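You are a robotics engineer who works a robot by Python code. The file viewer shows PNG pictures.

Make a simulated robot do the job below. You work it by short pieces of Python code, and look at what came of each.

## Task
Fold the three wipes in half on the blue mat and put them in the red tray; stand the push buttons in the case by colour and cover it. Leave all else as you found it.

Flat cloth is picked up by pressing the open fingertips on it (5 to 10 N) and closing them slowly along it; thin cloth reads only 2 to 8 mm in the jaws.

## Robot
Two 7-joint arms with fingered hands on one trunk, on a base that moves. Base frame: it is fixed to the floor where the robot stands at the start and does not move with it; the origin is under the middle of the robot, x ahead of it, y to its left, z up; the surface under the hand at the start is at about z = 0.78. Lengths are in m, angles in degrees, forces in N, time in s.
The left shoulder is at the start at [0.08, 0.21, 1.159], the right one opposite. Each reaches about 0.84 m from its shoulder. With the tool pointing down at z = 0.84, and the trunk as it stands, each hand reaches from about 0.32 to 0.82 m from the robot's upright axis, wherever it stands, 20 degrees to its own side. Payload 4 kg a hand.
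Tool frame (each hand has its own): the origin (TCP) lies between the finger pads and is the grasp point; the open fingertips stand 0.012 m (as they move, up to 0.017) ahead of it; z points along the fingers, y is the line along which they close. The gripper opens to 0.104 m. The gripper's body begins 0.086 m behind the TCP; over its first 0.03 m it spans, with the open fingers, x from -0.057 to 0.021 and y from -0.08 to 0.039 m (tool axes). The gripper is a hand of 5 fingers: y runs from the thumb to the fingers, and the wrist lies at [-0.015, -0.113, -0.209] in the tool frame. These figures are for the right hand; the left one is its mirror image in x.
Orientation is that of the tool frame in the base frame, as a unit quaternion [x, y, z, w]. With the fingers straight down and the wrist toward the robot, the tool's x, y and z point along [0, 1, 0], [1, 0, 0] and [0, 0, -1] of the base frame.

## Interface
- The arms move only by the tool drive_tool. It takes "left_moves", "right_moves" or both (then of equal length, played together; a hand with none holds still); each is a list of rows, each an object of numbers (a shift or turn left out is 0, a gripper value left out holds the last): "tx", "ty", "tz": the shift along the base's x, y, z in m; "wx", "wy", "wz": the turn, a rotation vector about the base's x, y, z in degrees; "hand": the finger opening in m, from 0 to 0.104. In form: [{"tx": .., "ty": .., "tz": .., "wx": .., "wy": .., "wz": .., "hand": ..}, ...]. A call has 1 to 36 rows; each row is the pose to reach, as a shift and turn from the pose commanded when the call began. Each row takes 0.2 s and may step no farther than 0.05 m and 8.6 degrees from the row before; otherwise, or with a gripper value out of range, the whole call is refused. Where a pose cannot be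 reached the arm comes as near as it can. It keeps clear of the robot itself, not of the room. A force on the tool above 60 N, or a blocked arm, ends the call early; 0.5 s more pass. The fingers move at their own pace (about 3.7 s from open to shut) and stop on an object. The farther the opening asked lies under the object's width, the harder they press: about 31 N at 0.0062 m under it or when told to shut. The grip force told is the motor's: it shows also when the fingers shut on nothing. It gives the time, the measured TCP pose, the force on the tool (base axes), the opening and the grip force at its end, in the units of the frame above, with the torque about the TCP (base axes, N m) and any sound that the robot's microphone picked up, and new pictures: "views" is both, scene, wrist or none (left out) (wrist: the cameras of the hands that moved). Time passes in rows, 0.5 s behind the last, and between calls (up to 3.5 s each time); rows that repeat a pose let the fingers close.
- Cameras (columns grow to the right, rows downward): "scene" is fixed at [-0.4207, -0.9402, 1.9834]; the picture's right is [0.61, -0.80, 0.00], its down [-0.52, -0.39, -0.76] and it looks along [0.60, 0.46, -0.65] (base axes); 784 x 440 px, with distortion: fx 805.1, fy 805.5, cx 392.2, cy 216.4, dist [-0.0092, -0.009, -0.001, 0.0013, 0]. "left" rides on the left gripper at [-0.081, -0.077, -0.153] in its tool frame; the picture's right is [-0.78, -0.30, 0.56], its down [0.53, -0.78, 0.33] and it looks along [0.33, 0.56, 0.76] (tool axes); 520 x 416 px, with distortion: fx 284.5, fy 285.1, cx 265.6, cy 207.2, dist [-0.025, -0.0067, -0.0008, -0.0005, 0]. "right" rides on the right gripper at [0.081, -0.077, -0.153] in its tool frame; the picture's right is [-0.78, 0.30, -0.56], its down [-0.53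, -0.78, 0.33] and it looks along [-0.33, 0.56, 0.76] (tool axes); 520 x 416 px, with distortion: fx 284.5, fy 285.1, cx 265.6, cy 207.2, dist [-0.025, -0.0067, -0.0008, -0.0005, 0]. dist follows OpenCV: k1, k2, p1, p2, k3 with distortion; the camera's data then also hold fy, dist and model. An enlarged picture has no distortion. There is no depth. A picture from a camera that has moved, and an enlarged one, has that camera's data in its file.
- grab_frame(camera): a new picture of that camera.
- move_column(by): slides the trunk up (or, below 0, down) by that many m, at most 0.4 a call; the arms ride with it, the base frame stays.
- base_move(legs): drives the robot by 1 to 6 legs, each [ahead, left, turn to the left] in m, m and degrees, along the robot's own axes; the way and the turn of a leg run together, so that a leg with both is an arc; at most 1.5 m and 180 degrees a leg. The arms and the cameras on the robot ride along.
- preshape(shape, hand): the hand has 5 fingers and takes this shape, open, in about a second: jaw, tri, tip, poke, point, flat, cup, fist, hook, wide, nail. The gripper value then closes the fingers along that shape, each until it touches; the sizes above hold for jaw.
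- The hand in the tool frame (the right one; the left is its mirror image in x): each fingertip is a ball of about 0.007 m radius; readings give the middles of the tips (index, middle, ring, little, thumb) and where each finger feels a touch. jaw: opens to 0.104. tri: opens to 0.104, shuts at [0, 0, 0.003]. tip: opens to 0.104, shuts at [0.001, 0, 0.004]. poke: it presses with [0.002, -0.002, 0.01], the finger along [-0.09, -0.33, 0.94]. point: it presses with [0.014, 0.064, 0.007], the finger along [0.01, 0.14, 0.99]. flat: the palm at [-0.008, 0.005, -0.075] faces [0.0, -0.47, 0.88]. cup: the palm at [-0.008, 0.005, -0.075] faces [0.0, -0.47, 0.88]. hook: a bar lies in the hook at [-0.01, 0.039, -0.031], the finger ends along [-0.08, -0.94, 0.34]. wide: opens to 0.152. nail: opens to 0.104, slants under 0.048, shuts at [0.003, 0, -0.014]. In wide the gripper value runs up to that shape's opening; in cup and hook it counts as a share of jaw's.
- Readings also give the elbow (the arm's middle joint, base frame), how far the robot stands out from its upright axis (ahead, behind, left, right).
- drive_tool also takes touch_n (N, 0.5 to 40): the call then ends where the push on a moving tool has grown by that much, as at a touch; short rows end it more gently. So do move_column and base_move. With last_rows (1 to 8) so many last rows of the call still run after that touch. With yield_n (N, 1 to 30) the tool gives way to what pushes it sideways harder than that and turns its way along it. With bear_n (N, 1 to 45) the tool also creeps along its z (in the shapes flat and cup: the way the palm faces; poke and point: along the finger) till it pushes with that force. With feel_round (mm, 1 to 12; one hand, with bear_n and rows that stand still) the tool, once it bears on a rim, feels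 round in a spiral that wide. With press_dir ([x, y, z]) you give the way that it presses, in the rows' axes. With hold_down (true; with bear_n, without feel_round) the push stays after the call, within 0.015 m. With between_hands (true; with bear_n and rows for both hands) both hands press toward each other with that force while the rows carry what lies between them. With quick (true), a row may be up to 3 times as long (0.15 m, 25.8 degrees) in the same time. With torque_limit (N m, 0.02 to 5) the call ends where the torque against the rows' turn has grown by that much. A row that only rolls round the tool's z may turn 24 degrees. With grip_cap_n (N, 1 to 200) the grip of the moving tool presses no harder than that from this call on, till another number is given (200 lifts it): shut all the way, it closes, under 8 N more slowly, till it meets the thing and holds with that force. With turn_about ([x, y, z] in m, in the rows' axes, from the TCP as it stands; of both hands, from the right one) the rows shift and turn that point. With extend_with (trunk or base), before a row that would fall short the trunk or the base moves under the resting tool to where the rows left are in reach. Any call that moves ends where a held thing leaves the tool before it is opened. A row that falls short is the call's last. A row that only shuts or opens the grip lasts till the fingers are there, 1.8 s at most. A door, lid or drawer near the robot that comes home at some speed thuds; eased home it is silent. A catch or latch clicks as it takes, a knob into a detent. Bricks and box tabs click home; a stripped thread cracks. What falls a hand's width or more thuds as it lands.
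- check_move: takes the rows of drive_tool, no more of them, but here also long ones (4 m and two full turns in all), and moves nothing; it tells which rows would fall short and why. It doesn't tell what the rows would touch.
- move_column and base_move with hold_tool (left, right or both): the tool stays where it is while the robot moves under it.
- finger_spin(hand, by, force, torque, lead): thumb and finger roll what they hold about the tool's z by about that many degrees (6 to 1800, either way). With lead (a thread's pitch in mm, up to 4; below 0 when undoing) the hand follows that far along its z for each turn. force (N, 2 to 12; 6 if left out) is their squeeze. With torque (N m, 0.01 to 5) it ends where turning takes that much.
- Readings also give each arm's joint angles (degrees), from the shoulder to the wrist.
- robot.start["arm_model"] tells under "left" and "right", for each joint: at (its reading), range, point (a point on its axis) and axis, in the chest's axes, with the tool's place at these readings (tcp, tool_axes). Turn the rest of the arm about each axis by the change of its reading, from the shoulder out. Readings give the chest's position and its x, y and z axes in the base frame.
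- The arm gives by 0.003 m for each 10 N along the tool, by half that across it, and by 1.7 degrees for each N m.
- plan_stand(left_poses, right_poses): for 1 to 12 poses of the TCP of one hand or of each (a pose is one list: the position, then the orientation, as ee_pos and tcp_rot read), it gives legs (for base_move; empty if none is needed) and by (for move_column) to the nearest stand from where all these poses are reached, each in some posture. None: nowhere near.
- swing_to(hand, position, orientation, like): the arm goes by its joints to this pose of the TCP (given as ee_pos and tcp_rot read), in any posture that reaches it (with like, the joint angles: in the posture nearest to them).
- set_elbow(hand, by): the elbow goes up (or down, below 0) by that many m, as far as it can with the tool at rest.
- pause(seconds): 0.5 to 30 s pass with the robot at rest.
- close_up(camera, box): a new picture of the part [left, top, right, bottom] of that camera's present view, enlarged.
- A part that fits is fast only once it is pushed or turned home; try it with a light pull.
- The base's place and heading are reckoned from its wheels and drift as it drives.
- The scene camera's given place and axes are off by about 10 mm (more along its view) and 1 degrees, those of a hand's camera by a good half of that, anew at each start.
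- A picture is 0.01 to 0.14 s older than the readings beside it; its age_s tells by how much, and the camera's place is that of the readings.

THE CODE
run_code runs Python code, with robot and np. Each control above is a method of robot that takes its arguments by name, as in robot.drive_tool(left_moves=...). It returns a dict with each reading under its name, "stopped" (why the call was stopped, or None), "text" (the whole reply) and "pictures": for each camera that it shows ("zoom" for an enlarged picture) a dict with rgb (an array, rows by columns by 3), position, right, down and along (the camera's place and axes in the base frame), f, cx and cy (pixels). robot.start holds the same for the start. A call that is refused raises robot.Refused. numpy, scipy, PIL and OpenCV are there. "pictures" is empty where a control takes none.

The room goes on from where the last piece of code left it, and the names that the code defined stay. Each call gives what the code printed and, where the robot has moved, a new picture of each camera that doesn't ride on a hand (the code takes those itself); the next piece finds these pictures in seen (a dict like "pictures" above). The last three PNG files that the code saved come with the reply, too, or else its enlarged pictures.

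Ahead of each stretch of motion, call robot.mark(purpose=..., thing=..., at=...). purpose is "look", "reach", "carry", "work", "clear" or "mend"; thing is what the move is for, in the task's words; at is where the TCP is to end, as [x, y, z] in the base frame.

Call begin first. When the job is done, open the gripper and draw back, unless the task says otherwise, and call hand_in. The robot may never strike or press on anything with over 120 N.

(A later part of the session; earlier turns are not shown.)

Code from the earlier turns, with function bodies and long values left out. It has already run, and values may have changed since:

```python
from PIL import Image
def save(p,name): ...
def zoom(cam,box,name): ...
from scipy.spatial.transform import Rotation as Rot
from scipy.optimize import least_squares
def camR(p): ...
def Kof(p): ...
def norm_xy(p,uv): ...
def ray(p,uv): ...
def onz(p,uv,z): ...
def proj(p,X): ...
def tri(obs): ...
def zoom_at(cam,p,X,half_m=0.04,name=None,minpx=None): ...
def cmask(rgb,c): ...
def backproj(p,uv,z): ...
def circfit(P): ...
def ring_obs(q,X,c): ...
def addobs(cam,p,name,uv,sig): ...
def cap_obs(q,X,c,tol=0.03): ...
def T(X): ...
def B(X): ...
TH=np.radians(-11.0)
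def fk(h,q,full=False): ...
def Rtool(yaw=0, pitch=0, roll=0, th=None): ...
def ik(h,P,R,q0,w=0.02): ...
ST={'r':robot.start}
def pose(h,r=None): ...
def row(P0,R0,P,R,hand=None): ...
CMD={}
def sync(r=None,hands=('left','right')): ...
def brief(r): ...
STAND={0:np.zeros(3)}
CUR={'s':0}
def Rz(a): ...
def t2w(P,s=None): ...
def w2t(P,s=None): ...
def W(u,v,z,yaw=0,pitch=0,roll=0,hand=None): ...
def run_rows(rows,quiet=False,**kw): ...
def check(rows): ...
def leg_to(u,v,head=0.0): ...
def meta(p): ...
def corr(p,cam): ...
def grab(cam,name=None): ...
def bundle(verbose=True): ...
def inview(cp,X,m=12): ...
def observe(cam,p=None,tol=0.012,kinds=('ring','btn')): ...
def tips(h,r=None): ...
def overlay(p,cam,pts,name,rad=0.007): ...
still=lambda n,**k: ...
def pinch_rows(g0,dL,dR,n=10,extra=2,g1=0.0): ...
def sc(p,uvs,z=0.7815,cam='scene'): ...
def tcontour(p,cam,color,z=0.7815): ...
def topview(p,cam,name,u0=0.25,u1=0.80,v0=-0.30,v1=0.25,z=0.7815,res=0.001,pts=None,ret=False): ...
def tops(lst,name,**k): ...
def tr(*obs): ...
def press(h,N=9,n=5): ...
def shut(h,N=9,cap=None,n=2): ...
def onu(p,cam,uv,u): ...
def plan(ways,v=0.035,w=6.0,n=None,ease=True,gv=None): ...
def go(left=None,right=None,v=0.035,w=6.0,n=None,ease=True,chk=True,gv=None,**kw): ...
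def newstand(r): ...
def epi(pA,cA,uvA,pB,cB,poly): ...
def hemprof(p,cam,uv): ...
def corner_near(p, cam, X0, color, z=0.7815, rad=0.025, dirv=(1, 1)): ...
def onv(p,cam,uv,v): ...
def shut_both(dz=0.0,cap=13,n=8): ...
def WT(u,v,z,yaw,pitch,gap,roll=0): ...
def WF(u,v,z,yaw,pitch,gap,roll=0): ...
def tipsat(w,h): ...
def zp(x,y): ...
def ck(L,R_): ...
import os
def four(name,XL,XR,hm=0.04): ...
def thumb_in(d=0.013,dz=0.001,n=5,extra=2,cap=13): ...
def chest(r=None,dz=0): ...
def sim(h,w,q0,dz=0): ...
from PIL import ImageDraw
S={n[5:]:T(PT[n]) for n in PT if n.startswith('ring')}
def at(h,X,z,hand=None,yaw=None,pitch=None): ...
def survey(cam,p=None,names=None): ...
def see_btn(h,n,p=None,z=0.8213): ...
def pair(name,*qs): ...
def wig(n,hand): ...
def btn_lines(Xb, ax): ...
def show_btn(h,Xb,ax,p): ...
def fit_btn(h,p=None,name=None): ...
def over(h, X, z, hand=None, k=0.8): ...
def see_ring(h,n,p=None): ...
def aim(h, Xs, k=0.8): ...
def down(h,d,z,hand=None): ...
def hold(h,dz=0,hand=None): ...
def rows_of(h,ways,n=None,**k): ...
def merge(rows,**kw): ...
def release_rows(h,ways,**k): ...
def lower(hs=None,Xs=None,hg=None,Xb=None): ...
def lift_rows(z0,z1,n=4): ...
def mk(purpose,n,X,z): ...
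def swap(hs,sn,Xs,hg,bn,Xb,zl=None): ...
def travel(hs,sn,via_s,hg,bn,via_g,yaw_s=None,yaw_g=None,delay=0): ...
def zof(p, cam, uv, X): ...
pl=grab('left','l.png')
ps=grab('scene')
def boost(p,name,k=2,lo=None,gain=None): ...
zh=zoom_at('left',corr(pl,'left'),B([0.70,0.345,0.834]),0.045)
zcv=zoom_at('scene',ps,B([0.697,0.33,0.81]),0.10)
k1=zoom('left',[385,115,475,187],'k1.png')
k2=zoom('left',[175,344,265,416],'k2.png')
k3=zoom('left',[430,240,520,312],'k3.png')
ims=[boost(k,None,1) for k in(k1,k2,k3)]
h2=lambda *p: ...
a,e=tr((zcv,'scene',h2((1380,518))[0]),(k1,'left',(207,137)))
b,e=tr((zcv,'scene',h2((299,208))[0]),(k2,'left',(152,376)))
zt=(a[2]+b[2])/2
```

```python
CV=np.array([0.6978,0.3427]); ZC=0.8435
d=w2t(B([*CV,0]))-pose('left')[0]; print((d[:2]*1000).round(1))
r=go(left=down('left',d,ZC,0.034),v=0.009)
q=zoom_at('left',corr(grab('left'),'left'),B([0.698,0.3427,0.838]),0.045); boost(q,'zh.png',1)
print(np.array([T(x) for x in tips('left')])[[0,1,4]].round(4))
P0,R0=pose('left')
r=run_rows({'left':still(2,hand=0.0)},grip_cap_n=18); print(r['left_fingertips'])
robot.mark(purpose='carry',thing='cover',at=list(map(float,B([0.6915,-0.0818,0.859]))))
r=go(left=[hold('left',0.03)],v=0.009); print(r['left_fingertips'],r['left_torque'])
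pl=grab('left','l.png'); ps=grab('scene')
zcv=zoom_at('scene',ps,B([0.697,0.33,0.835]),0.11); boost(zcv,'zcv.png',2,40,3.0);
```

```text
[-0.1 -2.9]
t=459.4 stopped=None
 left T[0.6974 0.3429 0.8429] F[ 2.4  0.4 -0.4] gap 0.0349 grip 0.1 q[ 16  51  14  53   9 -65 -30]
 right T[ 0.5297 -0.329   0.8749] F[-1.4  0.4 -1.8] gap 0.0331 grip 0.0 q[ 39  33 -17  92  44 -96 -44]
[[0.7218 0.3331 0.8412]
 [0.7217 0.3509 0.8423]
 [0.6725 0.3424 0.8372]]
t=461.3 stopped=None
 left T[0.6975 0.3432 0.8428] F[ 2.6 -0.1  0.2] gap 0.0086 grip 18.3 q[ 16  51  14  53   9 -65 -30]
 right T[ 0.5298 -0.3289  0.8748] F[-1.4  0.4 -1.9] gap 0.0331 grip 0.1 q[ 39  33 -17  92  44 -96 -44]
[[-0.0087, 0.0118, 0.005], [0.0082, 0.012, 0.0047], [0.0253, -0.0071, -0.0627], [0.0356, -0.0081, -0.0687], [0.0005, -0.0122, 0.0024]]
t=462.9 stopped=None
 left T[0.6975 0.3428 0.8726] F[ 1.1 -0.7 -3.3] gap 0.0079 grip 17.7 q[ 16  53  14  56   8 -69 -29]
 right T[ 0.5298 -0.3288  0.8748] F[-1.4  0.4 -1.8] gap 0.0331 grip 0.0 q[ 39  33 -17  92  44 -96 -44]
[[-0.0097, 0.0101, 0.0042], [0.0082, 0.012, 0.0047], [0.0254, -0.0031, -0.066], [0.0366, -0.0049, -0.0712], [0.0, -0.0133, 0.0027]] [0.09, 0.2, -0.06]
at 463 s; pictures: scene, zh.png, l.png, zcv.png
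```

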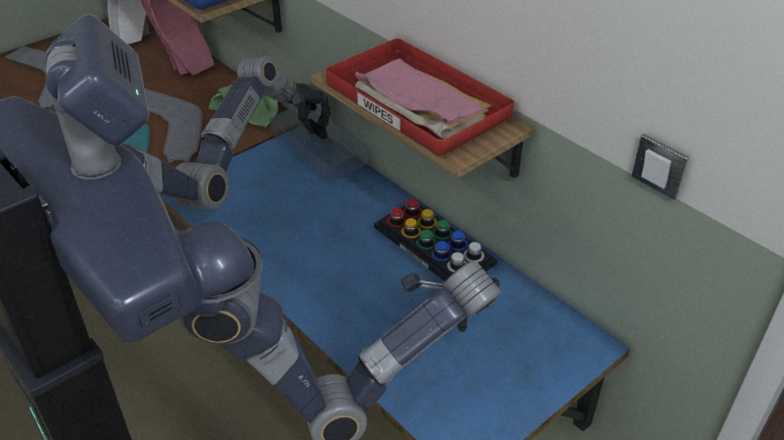

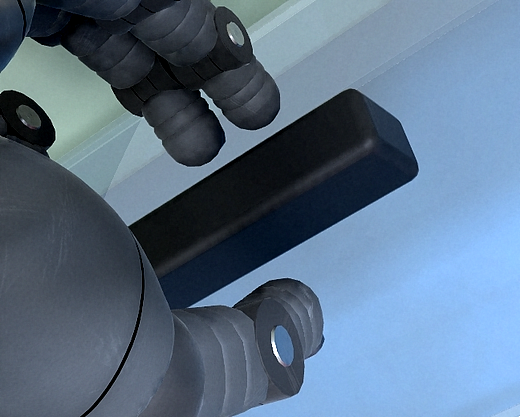

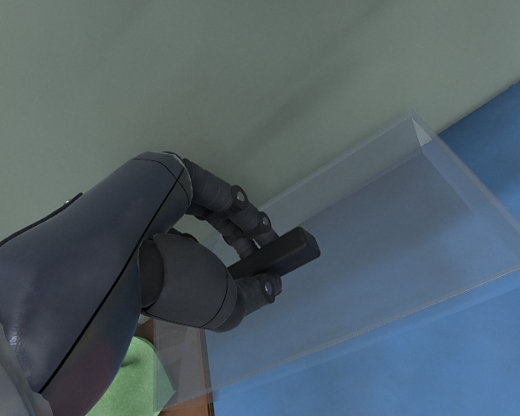

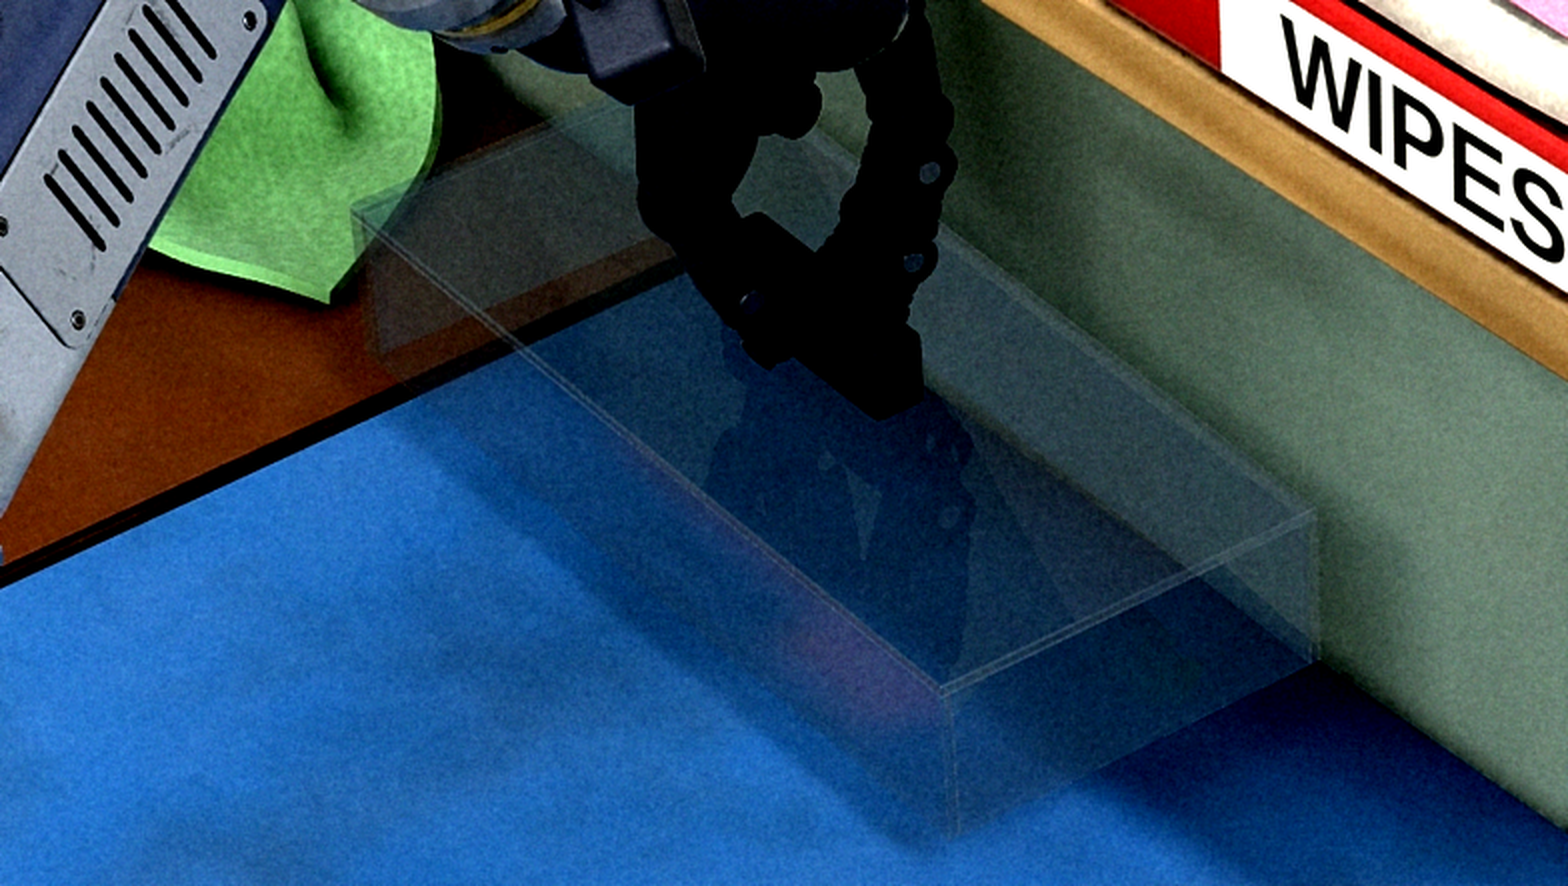

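```python
k1=zoom('left',[378,90,468,162],'k1.png'); k2=zoom('left',[130,344,220,416],'k2.png'); k3=zoom('left',[430,230,520,302],'k3.png')
ims=[boost(k,None,1) for k in(k1,k2,k3)]; Image.fromarray(np.hstack([np.array(i)[:416] for i in ims])).save('k.png')
for f in('k1.png','k2.png','k3.png'): os.remove(f)
HU,HV,HH=0.0562,0.1286,0.046
CORN={a+b+c:np.array([su*HU,sv*HV,z]) for a,su in(('F',-1),('R',1)) for b,sv in(('L',1),('R',-1)) for c,z in(('B',0),('T',HH))}
def cover_pts(x,names): return [B(x[:3]+Rot.from_rotvec(np.radians(x[3:])).apply(CORN[n])) for n in names]
def fit_cover(obs,x0):
    def res(x):
        out=[]
        for p,cam,n,uv in obs:
            cp=corr(p,cam)
            if len(n)==3:
                X=cover_pts(x,[n])[0]; dist=np.dot(X-cp['position'],cp['along']); out+=list((proj(cp,X)[0]-uv)*dist/cp['f']*1000)
            else:
                A,Bq=cover_pts(x,n.split('-')); o,d=ray(cp,uv); nn=np.cross(d,Bq-A); out.append(np.dot(A-o,nn)/np.linalg.norm(nn)*1000)
        return np.array(out)
    s=least_squares(res,x0,x_scale=[0.001]*3+[0.5]*3); print('cover',s.x[:3].round(4),'rot',s.x[3:].round(2),'res',s.fun.round(1)); return s.x
obs=[(zcv,'scene',n,np.array(h2(p)[0])) for n,p in dict(FLT=(351,206),FRT=(942,694),RRT=(1313,509),RRB=(1317,663),FRB=(954,840),FLB=(376,361)).items()]
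x=fit_cover(obs,np.array([0.698,0.343,0.81,0,0,0.]))
```

```text
cover [0.7036 0.3508 0.8025] rot [ 0.8  -0.95 -2.1 ] res [ 0.8  1.3 -0.1 -0.4  0.4  0.6  0.4 -0.8 -0.6  0.4 -0.9 -1. ]
at 463 s; pictures: k.png
```

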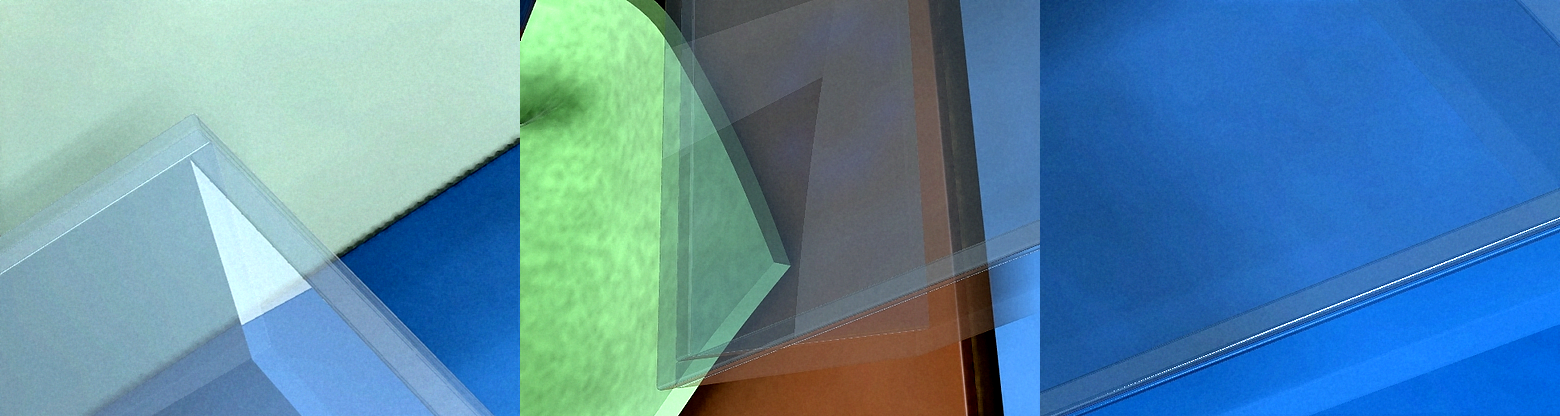

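```python
obs2=obs+[(k1,'left','RRT',np.array((195,113))),(k1,'left','RRT-RLT',(0,236)),(k1,'left','RRT-FRT',(492,416)),(k2,'left','FLT',np.array((137,391))),(k3,'left','FLT-FRT',(520,224))]
x=fit_cover(obs2,x)
print(T(t2w(pose('left')[0])).round(4))
```

```text
cover [0.698  0.3434 0.8096] rot [ 0.81 -1.05 -2.07] res [-0.4  0.6 -0.3 -0.4  0.7  0.2  0.8 -1.  -0.7  0.6 -2.  -1.6  0.4 -0.  -0.4 -0.2  1.4 -1.  -0.2]
[0.6975 0.3428 0.8726]
at 463 s; pictures: none, as the robot has not moved
```

```python
RT=Rz(TH)   # table axes in the world
def set_grip(x):
    global GRIP
    P,R=pose('left'); Rs=Rz(STAND[CUR['s']][2]); Rc=RT@Rot.from_rotvec(np.radians(x[3:])).as_matrix(); GRIP=(Rc.T@(t2w(P)-B(x[:3])),Rc.T@Rs@R)
def cover_to(c,tilt=0,yaw=0.21):
    Rc=RT@Rot.from_euler('yz',[-tilt,yaw],degrees=True).as_matrix(); return (w2t(B(c)+Rc@GRIP[0]),Rz(-STAND[CUR['s']][2])@Rc@GRIP[1],None)
print(np.allclose(RT@[1,0,0],B([1,0,0])))
set_grip(x); CC=np.mean([S[k] for k in S],0)[:2]
ways=[cover_to([0.68,0.30,0.838],8),cover_to([0.668,0.17,0.852],12),cover_to([0.676,0.0,0.852],12),cover_to([0.688,-0.074,0.849],11),cover_to([*CC,0.824],8),cover_to([*CC,0.811],0)]
rows=plan({'left':ways},v=[0.02,0.028,0.028,0.018,0.008,0.005],w=3)
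q=np.array(ST['r']['left_joint angles']); c,A=chest(); P0,R0=CMD['left']; out=[]
for y in rows['left']:
    P=P0+[y['tx'],y['ty'],y['tz']]; R=Rot.from_rotvec(np.radians([y['wx'],y['wy'],y['wz']])).as_matrix()@R0
    q,e1,e2=ik('left',A.T@(P-c),A.T@R,q); _,_,pts,ax=fk('left',q,True); p6=T(t2w(c+A@pts[5])); a6=T(A@ax[5])
    e1_=np.cross(a6,[0,0,1]); e1_/=np.linalg.norm(e1_); e2_=np.cross(a6,e1_); t=np.linspace(0,6.283,24)[:,None]
    C=np.vstack([p6+a6*o+0.034*(np.cos(t)*e1_+np.sin(t)*e2_) for o in(-0.033,0.033)])
    dd=np.hypot(np.hypot(np.maximum(0.575-C[:,0],0),np.maximum(1.122-C[:,2],0)),np.maximum(C[:,1]-0.171,0)); out.append(round(dd.min(),3))
print(len(out),out,q.round(),check(rows))
```

```text
True
27 [np.float64(0.152), np.float64(0.147), np.float64(0.139), np.float64(0.124), np.float64(0.104), np.float64(0.083), np.float64(0.065), np.float64(0.06), np.float64(0.062), np.float64(0.064), np.float64(0.063), np.float64(0.06), np.float64(0.057), np.float64(0.054), np.float64(0.05), np.float64(0.046), np.float64(0.041), np.float64(0.037), np.float64(0.033), np.float64(0.032), np.float64(0.032), np.float64(0.031), np.float64(0.03), np.float64(0.025), np.float64(0.017), np.float64(0.01), np.float64(0.008)] [-28.  56.   3.  49. -22. -68.  30.] True
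at 463 s; pictures: scene
```

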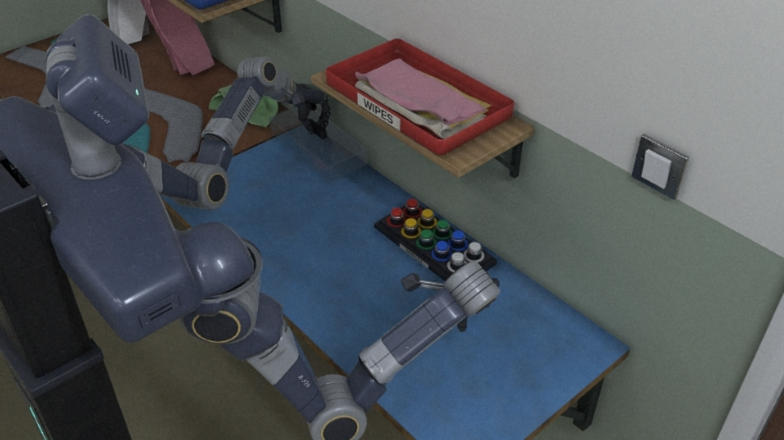

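```python
ways[-1]=cover_to([*CC,0.813],3)
r=go(left=ways,v=[0.02,0.028,0.028,0.016,0.008,0.005],w=3)
pl=grab('left','l.png'); pr=grab('right'); ps=grab('scene')
zs=zoom_at('scene',ps,B([0.69,-0.05,0.83]),0.10); boost(zs,'zs.png',2,20,2.4)
zr=zoom_at('right',corr(pr,'right'),B([0.68,-0.19,0.825]),0.08); boost(zr,'zr.png',2);
```

```text
t=469.1 stopped=None
 left T[ 0.6884 -0.0807  0.8759] F[ 0.7 -0.6 -2.1] gap 0.0076 grip 18.0 q[-29  52   3  55 -23 -67  30]
 right T[ 0.5298 -0.3298  0.8745] F[-1.4  0.4 -1.8] gap 0.0331 grip 0.1 q[ 39  33 -18  92  44 -96 -44]
at 469 s; pictures: scene, l.png, zs.png, zr.png
```

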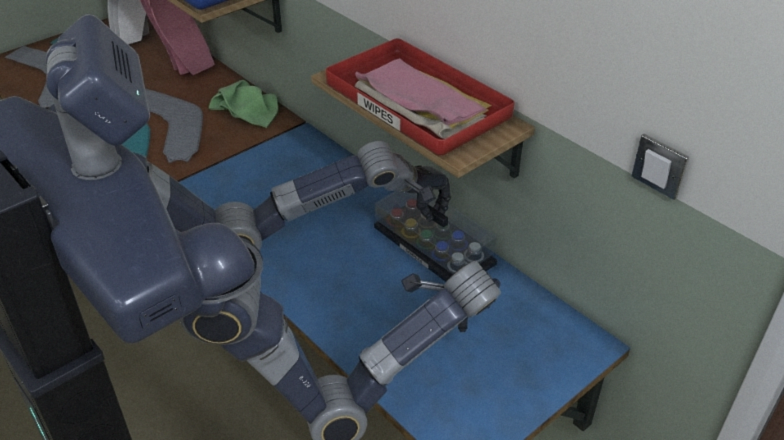

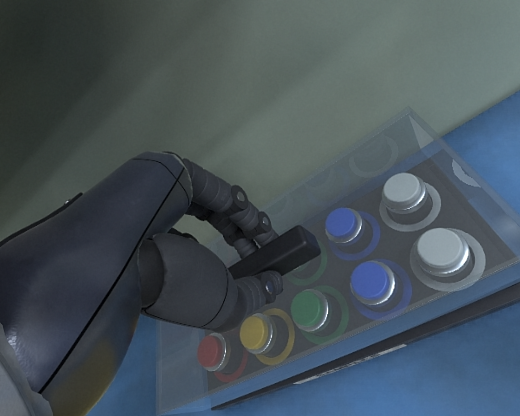

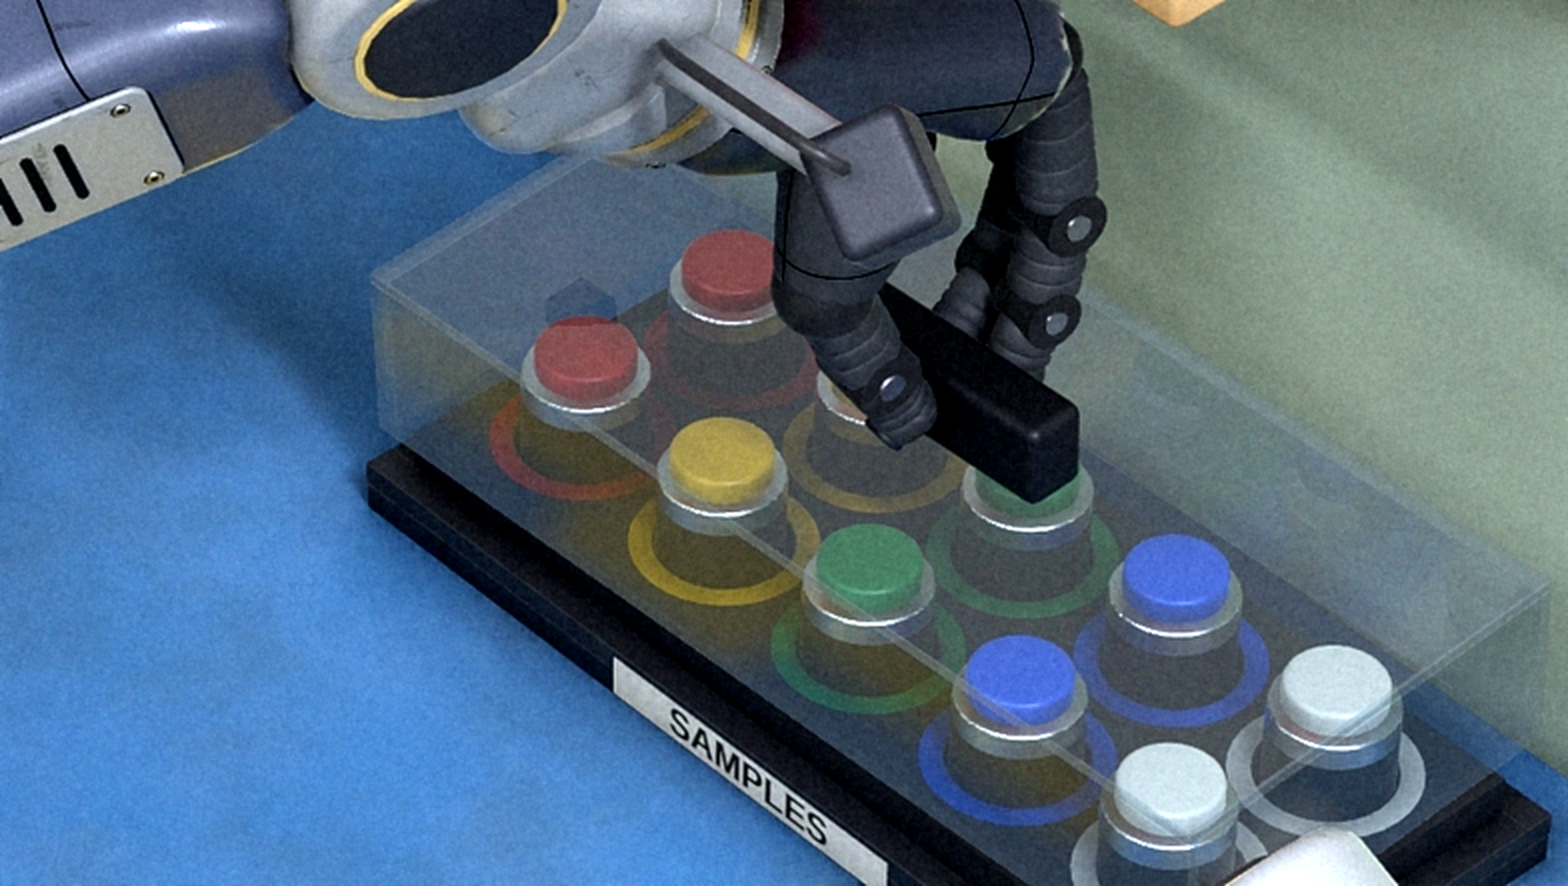

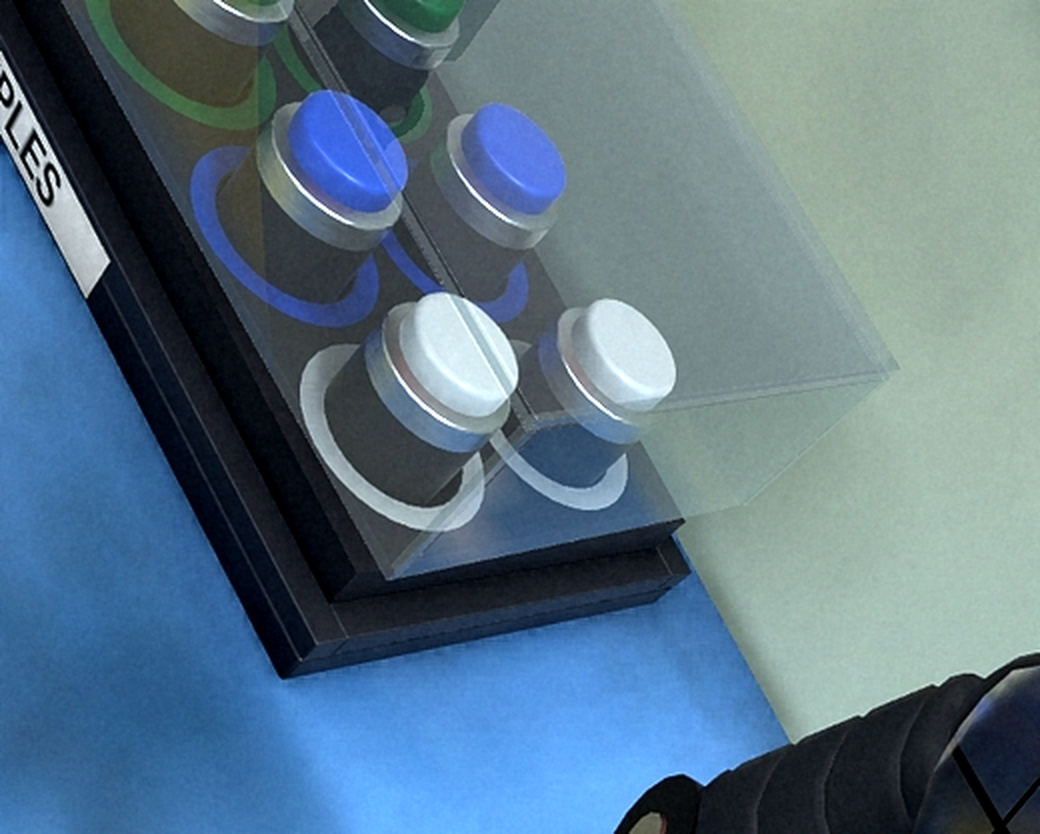

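```python
k1=zoom('left',[375,85,465,157],'k1.png'); k2=zoom('left',[135,344,225,416],'k2.png'); k3=zoom('left',[430,235,520,307],'k3.png')
ims=[boost(k,None,1) for k in(k1,k2,k3)]; Image.fromarray(np.hstack([np.array(i)[:416] for i in ims])).save('k.png')
for f in('k1.png','k2.png','k3.png'): os.remove(f)
m1=zoom_at('right',corr(pr,'right'),B([0.635,-0.21,0.825]),0.035); boost(m1,'m1.png',2)
m2=zoom_at('scene',ps,B([0.64,0.04,0.825]),0.02); boost(m2,'m2.png',2,20,2.4)
obs=[(zs,'scene',n,np.array(h2(p)[0])) for n,p in dict(FLT=(371,274),FLB=(381,428),RRT=(1551,586)).items()]+[(zr,'right',n,np.array(h2(p)[0])) for n,p in dict(FRT=(523,423),FRB=(391,581),RRT=(901,371),RRB=(745,506)).items()]
x=fit_cover(obs,np.array([*CC,0.813,0,-3,0.]))
print('block corner by right cam',sc(zr,h2((357,572),(683,521)),0.8046,'right').round(4), CC)
```

```text
cover [ 0.6894 -0.0838  0.8139] rot [-1.   -2.28  1.11] res [-0.1  0.3  0.1 -0.3  0.1 -0.6  1.1 -0.1 -1.4  0.2 -0.5  0.3  0.5  0. ]
block corner by right cam [[ 0.6408 -0.2059  0.8046]
 [ 0.744  -0.2054  0.8046]] [ 0.6915 -0.0818]
at 469 s; pictures: k.png, m1.png, m2.png
```

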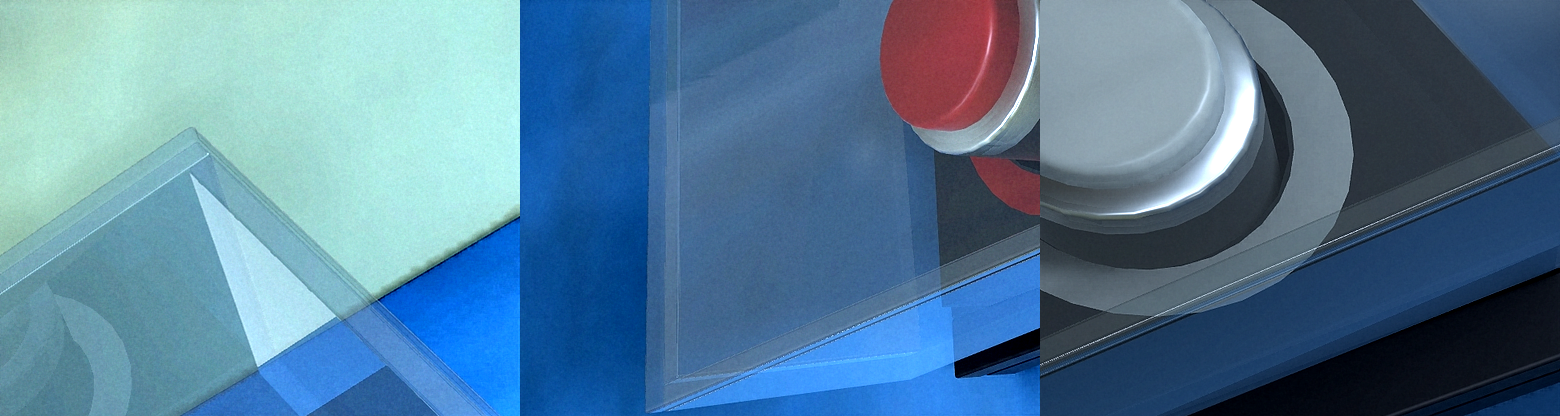

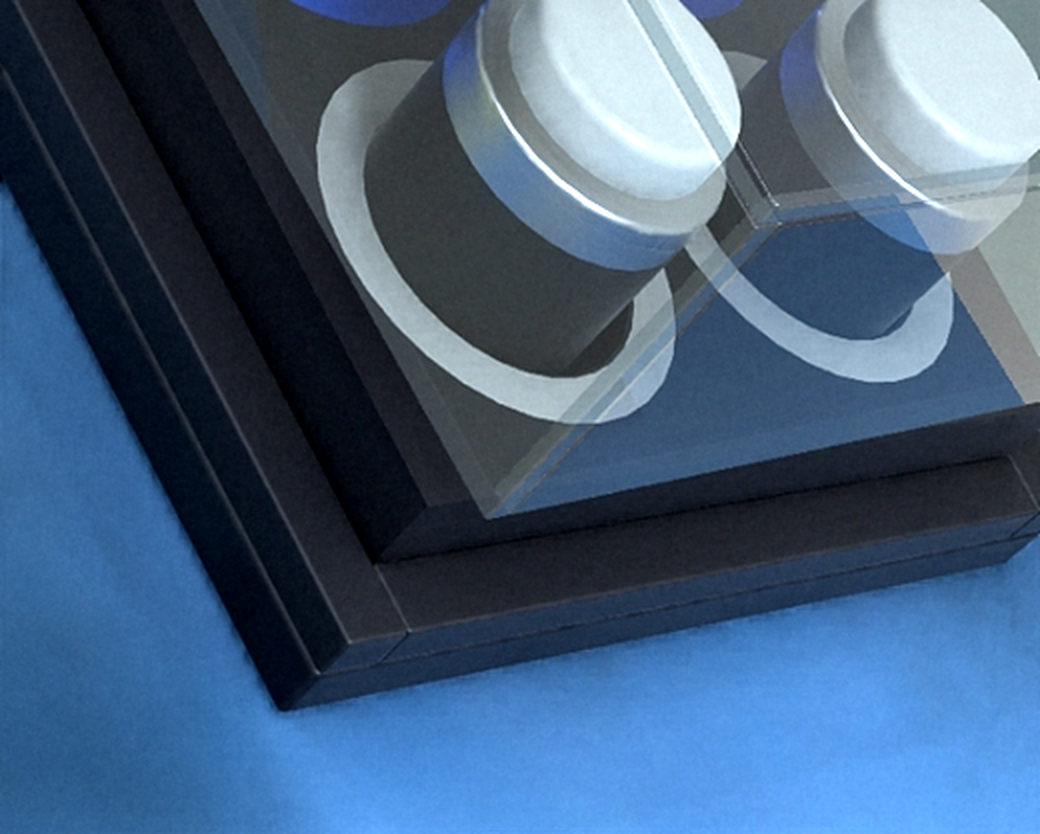

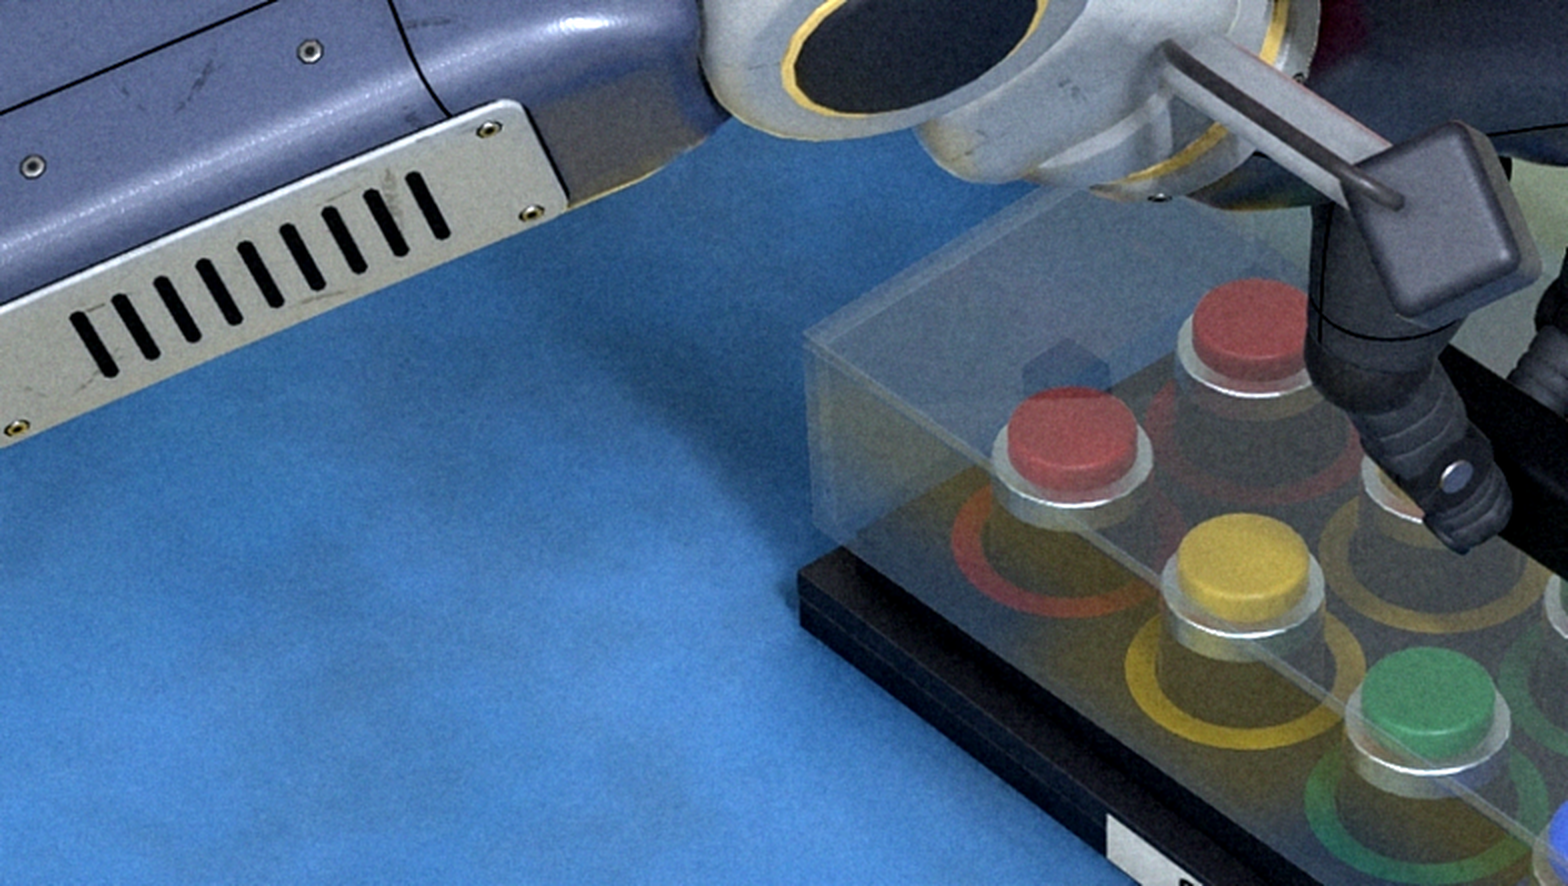

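```python
BIAS={'left':np.array([0.0003,0.0003,0]),'right':np.array([0.0008,0.0,0]),'scene':np.zeros(3)}
def fit_cover(obs,x0,free=False):
    def res(x):
        out=[]; sc_=np.array([1+x[6]/HU,1+x[7]/HV,1+x[8]/HH])
        def pts(names,cam): return [B(x[:3]+BIAS[cam]+Rot.from_rotvec(np.radians(x[3:6])).apply(CORN[n]*sc_)) for n in names]
        for p,cam,n,uv in obs:
            cp=corr(p,cam)
            if len(n)==3:
                X=pts([n],cam)[0]; dist=np.dot(X-cp['position'],cp['along']); out+=list((proj(cp,X)[0]-uv)*dist/cp['f']*1000)
            else:
                A,Bq=pts(n.split('-'),cam); o,d=ray(cp,uv); nn=np.cross(d,Bq-A); out.append(np.dot(A-o,nn)/np.linalg.norm(nn)*1000)
        return np.r_[out,x[6:]*(300 if free else 1e5)]
    s=least_squares(res,np.r_[x0[:6],0,0,0],x_scale=[0.001]*3+[0.5]*3+[0.001]*3); print('cover',s.x[:3].round(4),'rot',s.x[3:6].round(2),'size',(s.x[6:]*1000).round(1),'res',s.fun[:-3].round(1)); return s.x[:6]
g=lambda p:np.array(h2(p)[0])
obs=[(zs,'scene','RRT',g((1551,586))),(m2,'scene','FLT',g((804,333))),(m2,'scene','FLB',g((814,526))),
     (zr,'right','RRT',g((901,371))),(zr,'right','RRB',g((745,506))),(m1,'right','FRB',g((489,519))),(m1,'right','FRT',g((776,208))),(m1,'right','FRB-FLB',g((182,0))),(m1,'right','FRB-RRB',g((1040,402))),
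     (k1,'left','RRT',np.array((193,125))),(k1,'left','RRT-RLT',(0,256)),(k1,'left','RRT-FRT',(497,416)),(k2,'left','FLT',np.array((125,412))),(k3,'left','FLT-FRT',(520,152)),(k3,'left','FLB-FRB',(148,416)),(k3,'left','FLB-FRB',(520,266))]
x=fit_cover(obs,x,True); print(CC)
for n in('FLB','FRB','RRB','RLB'): print(n,T(cover_pts(x,[n])[0]).round(4))
```

```text
cover [ 0.6898 -0.0831  0.813 ] rot [-0.69 -1.82  1.45] size [ 0.2 -0.3  0.7] res [ 0.4 -0.9 -0.3 -0.1 -0.1 -0.1 -0.7  0.1 -0.3 -0.1 -0.7  0.1 -0.2  0.   0.7 -0.   0.3 -0.1 -0.1 -0.7  0.4 -0.  -0.3 -0.   0.1]
[ 0.6915 -0.0818]
FLB [0.6304 0.044  0.8097]
FRB [ 0.6369 -0.2131  0.8129]
RRB [ 0.7492 -0.2102  0.8164]
RLB [0.7427 0.0469 0.8132]
at 469 s; pictures: none, as the robot has not moved
```

```python
set_grip(x)
def cover_go(c,tilt=0,**k):   # as a step from the measured pose
    P,R,_=cover_to(c,tilt); Pm,Rm=pose('left'); Pc,Rc=CMD['left']; return go(left=[(Pc+P-Pm,R@Rm.T@Rc,None)],**k)
r=cover_go([*CC,0.8092],0.8,v=0.002,w=0.6)
pl=grab('left'); pr=grab('right'); ps=grab('scene')
def draw_cover(p,cam,x,k=2,lo=None,gain=None):
    im=boost(p,None,k,lo,gain); d=ImageDraw.Draw(im); cp=corr(p,cam)
    for n in CORN:
        uv=(proj(cp,cover_pts(np.r_[x[:3]+BIAS[cam],x[3:]],[n])[0])[0]+0.25)*k; d.ellipse([uv[0]-5,uv[1]-5,uv[0]+5,uv[1]+5],outline='magenta')
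    return im
x1=np.array([*CC,0.8092,0,-0.8,0.21])
m1=zoom_at('right',corr(pr,'right'),B([0.675,-0.21,0.825]),0.06); draw_cover(m1,'right',x1).save('m1.png')
m2=zoom_at('scene',ps,B([0.64,0.02,0.825]),0.02); draw_cover(m2,'scene',x1,2,20,2.4).crop((500,150,1400,750)).save('m2.png')
k1=zoom('left',[375,85,465,157],'k1.png'); k2=zoom('left',[135,344,225,416],'k2.png'); k3=zoom('left',[430,235,520,307],'k3.png')
Image.fromarray(np.hstack([np.array(draw_cover(k,'left',x1,1))[:416] for k in(k1,k2,k3)])).save('k.png')
for f in('k1.png','k2.png','k3.png'): os.remove(f)
```

```text
t=470.3 stopped=None
 left T[ 0.6913 -0.0799  0.8713] F[ 1.6  0.1 -2.2] gap 0.0083 grip 18.0 q[-28  54   3  53 -22 -67  28]
 right T[ 0.5299 -0.3299  0.8744] F[-1.4  0.4 -1.8] gap 0.0331 grip 0.0 q[ 39  33 -18  92  44 -96 -44]
at 470 s; pictures: scene, m1.png, m2.png, k.png
```

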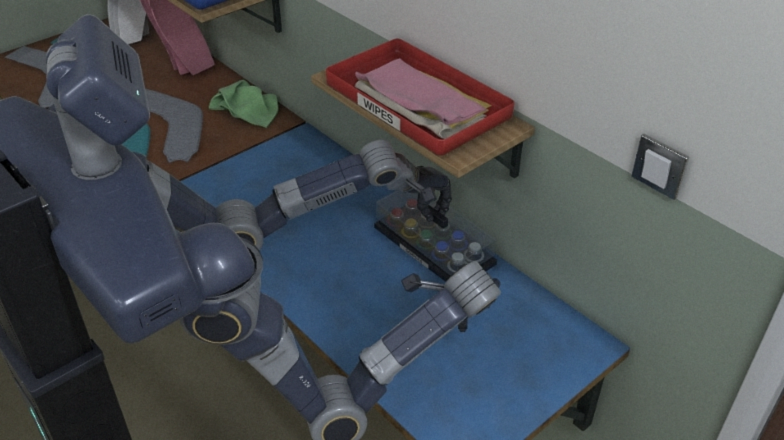

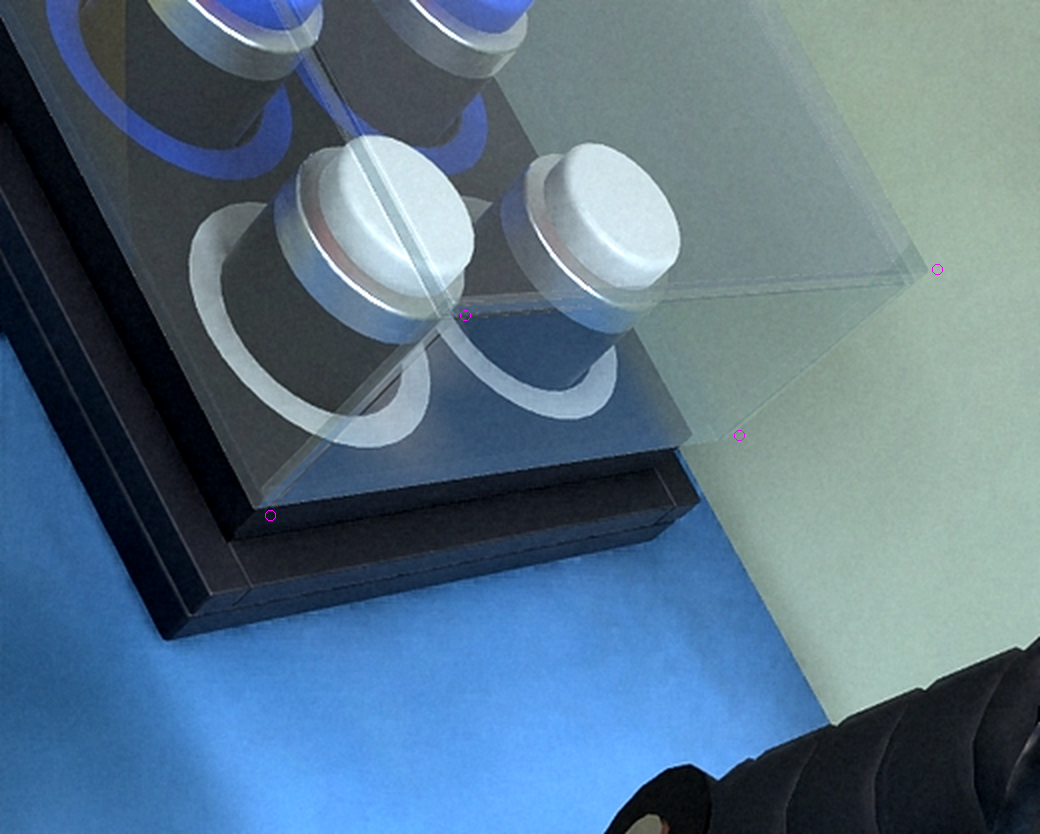

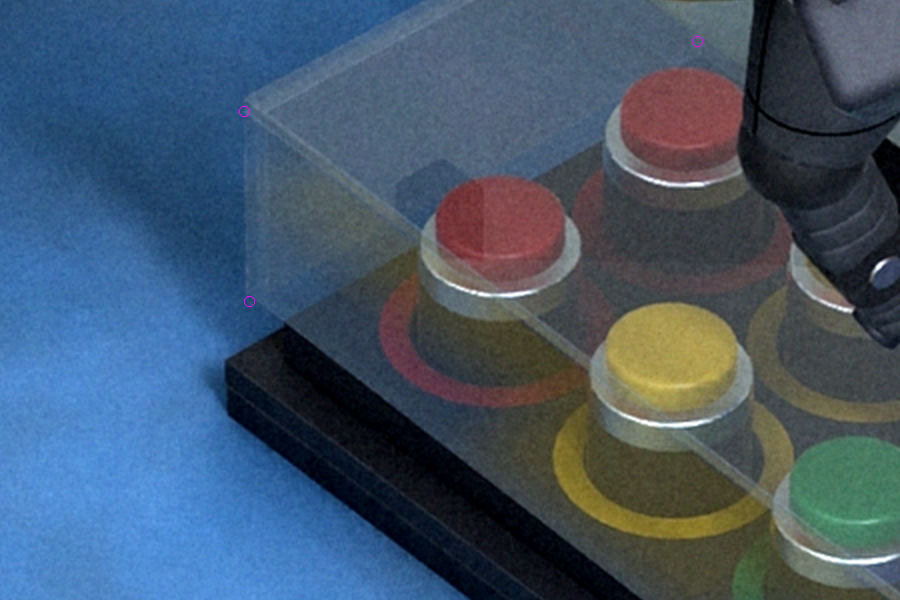

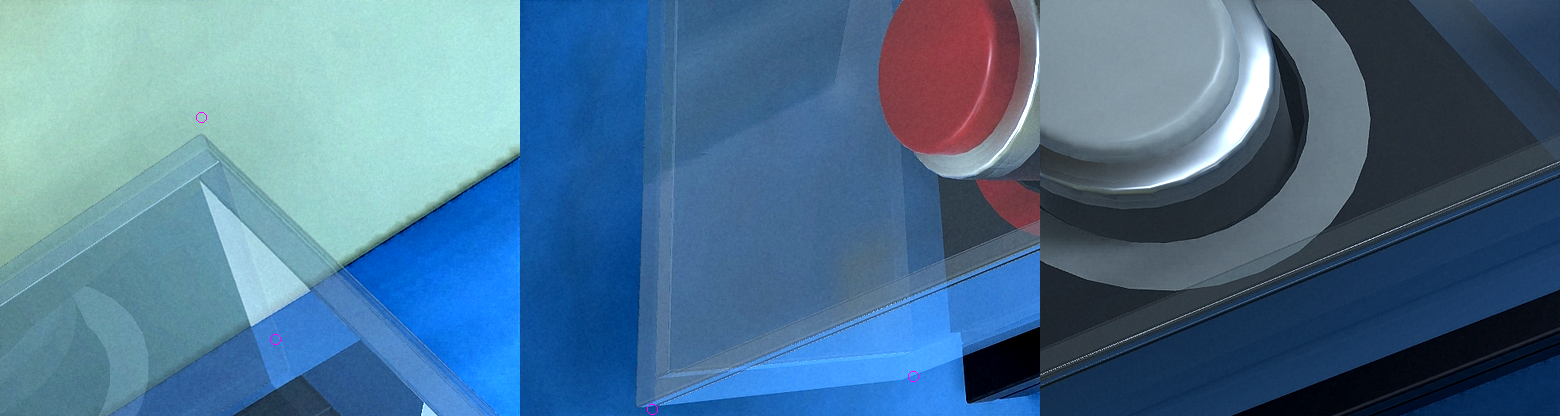

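```python
obs=[(m2,'scene','FLT',g((743,247))),(m2,'scene','FLB',g((750,447))),
     (m1,'right','RRT',g((927,270))),(m1,'right','RRB',g((726,438))),(m1,'right','FRB',g((259,508))),(m1,'right','FRT',g((453,303))),
     (k1,'left','RRT',np.array((201,133))),(k1,'left','RRT-RLT',(0,265)),(k1,'left','RRT-FRT',(500,416)),(k2,'left','FLT',np.array((117,408))),(k3,'left','FLT-FRT',(520,165)),(k3,'left','FLB-FRB',(193,416)),(k3,'left','FLB-FRB',(520,283))]
xp=x; x=fit_cover(obs,x1,True); print(CC)
for n in('FLB','FRB','RRB','RLB'): print(n,T(cover_pts(x,[n])[0]).round(4), T(cover_pts(np.array([*CC,0.8092,0,0,0.21]),[n])[0]).round(4))
Gp=GRIP; set_grip(x); print((GRIP[0]-Gp[0]).round(4),np.degrees(Rot.from_matrix(GRIP[1]@Gp[1].T).as_rotvec()).round(2))
kk=zoom('left',[375,85,465,157],'k1.png'); print(np.abs(kk['rgb'].astype(int)-k1['rgb']).mean())
```

```text
cover [ 0.6906 -0.0809  0.809 ] rot [ 0.3  -0.08 -0.23] size [ 0.2 -0.5  0.7] res [ 0.3  0.7 -0.6 -0.4  0.1 -0.  -0.1 -0.2 -0.7 -0.1  0.2 -0.   0.1 -0.3 -0.1 -0.2 -0.  -0.1 -0.3 -0.4  0.2]
[ 0.6915 -0.0818]
FLB [0.635  0.0479 0.8096] [0.6348 0.0466 0.8092]
FRB [ 0.6339 -0.2093  0.8082] [ 0.6358 -0.2106  0.8092]
RRB [ 0.7463 -0.2098  0.8084] [ 0.7482 -0.2102  0.8092]
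RLB [0.7474 0.0474 0.8097] [0.7472 0.047  0.8092]
[ 0.0001 -0.0002 -0.0006] [ 0.02 -0.57  0.45]
6.3155783065855005
at 470 s; pictures: k1.png
```

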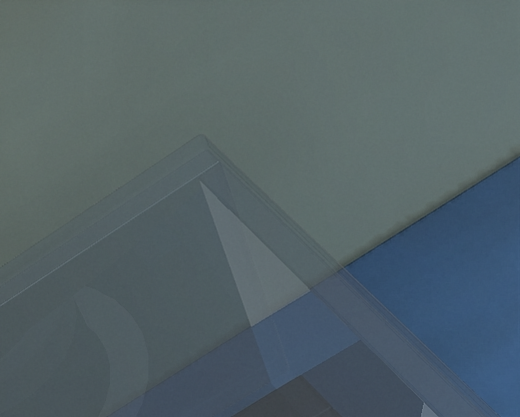

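```python
Pm,Rm=pose('left'); Pc,Rc=CMD['left']
def rel(c,tilt=0,yaw=0.17):
    P,R,_=cover_to(c,tilt,yaw); return (Pc+P-Pm,R@Rm.T@Rc,None)
r=go(left=[rel([*CC,0.8075]),rel([*CC,0.7935])],v=[0.001,0.0025],w=0.3,touch_n=6)
print(r['text'][:300]); P,R=pose('left'); Rw=Rz(STAND[CUR['s']][2])@R; Rc_=Rw@GRIP[1].T; print('cover bottom centre',T(t2w(P)-Rc_@GRIP[0]).round(4))
pl=grab('left'); pr=grab('right'); ps=grab('scene')
x1=np.array([*CC,0.7957,0,0,0.21])
m1=zoom_at('right',corr(pr,'right'),B([0.675,-0.21,0.815]),0.06); draw_cover(m1,'right',x1).save('m1.png')
m2=zoom_at('scene',ps,B([0.68,-0.05,0.815]),0.095); draw_cover(m2,'scene',x1,2,20,2.4).save('m2.png')
```

```text
t=472.8 stopped=None
 left T[ 0.6922 -0.0807  0.8566] F[-0.3  0.  -0.7] gap 0.0083 grip 18.1 q[-28  53   3  51 -22 -65  30]
 right T[ 0.5296 -0.3297  0.8746] F[-1.4  0.4 -1.8] gap 0.0331 grip 0.1 q[ 39  33 -18  92  44 -96 -44]
t: 472.8
left_ee_pos: [0.6616, -0.2165, 0.8566]
left_tcp_rot: [0.765, 0.641, 0.036, 0.046]
left_force: [-0.3, 0.0, -0.7]
left_torque: [0.27, -0.05, -0.01]
left_finger_gap: 0.0083
left_grasp_force: 18.1
left_shape: tri
left_fingertips: [[-0.0087, 0.0103, 0.0049], [0.0082, 0.012, 0.0047], [0.0254, -0.
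cover bottom centre [ 0.6912 -0.0822  0.7943]
at 473 s; pictures: scene, m1.png, m2.png
```

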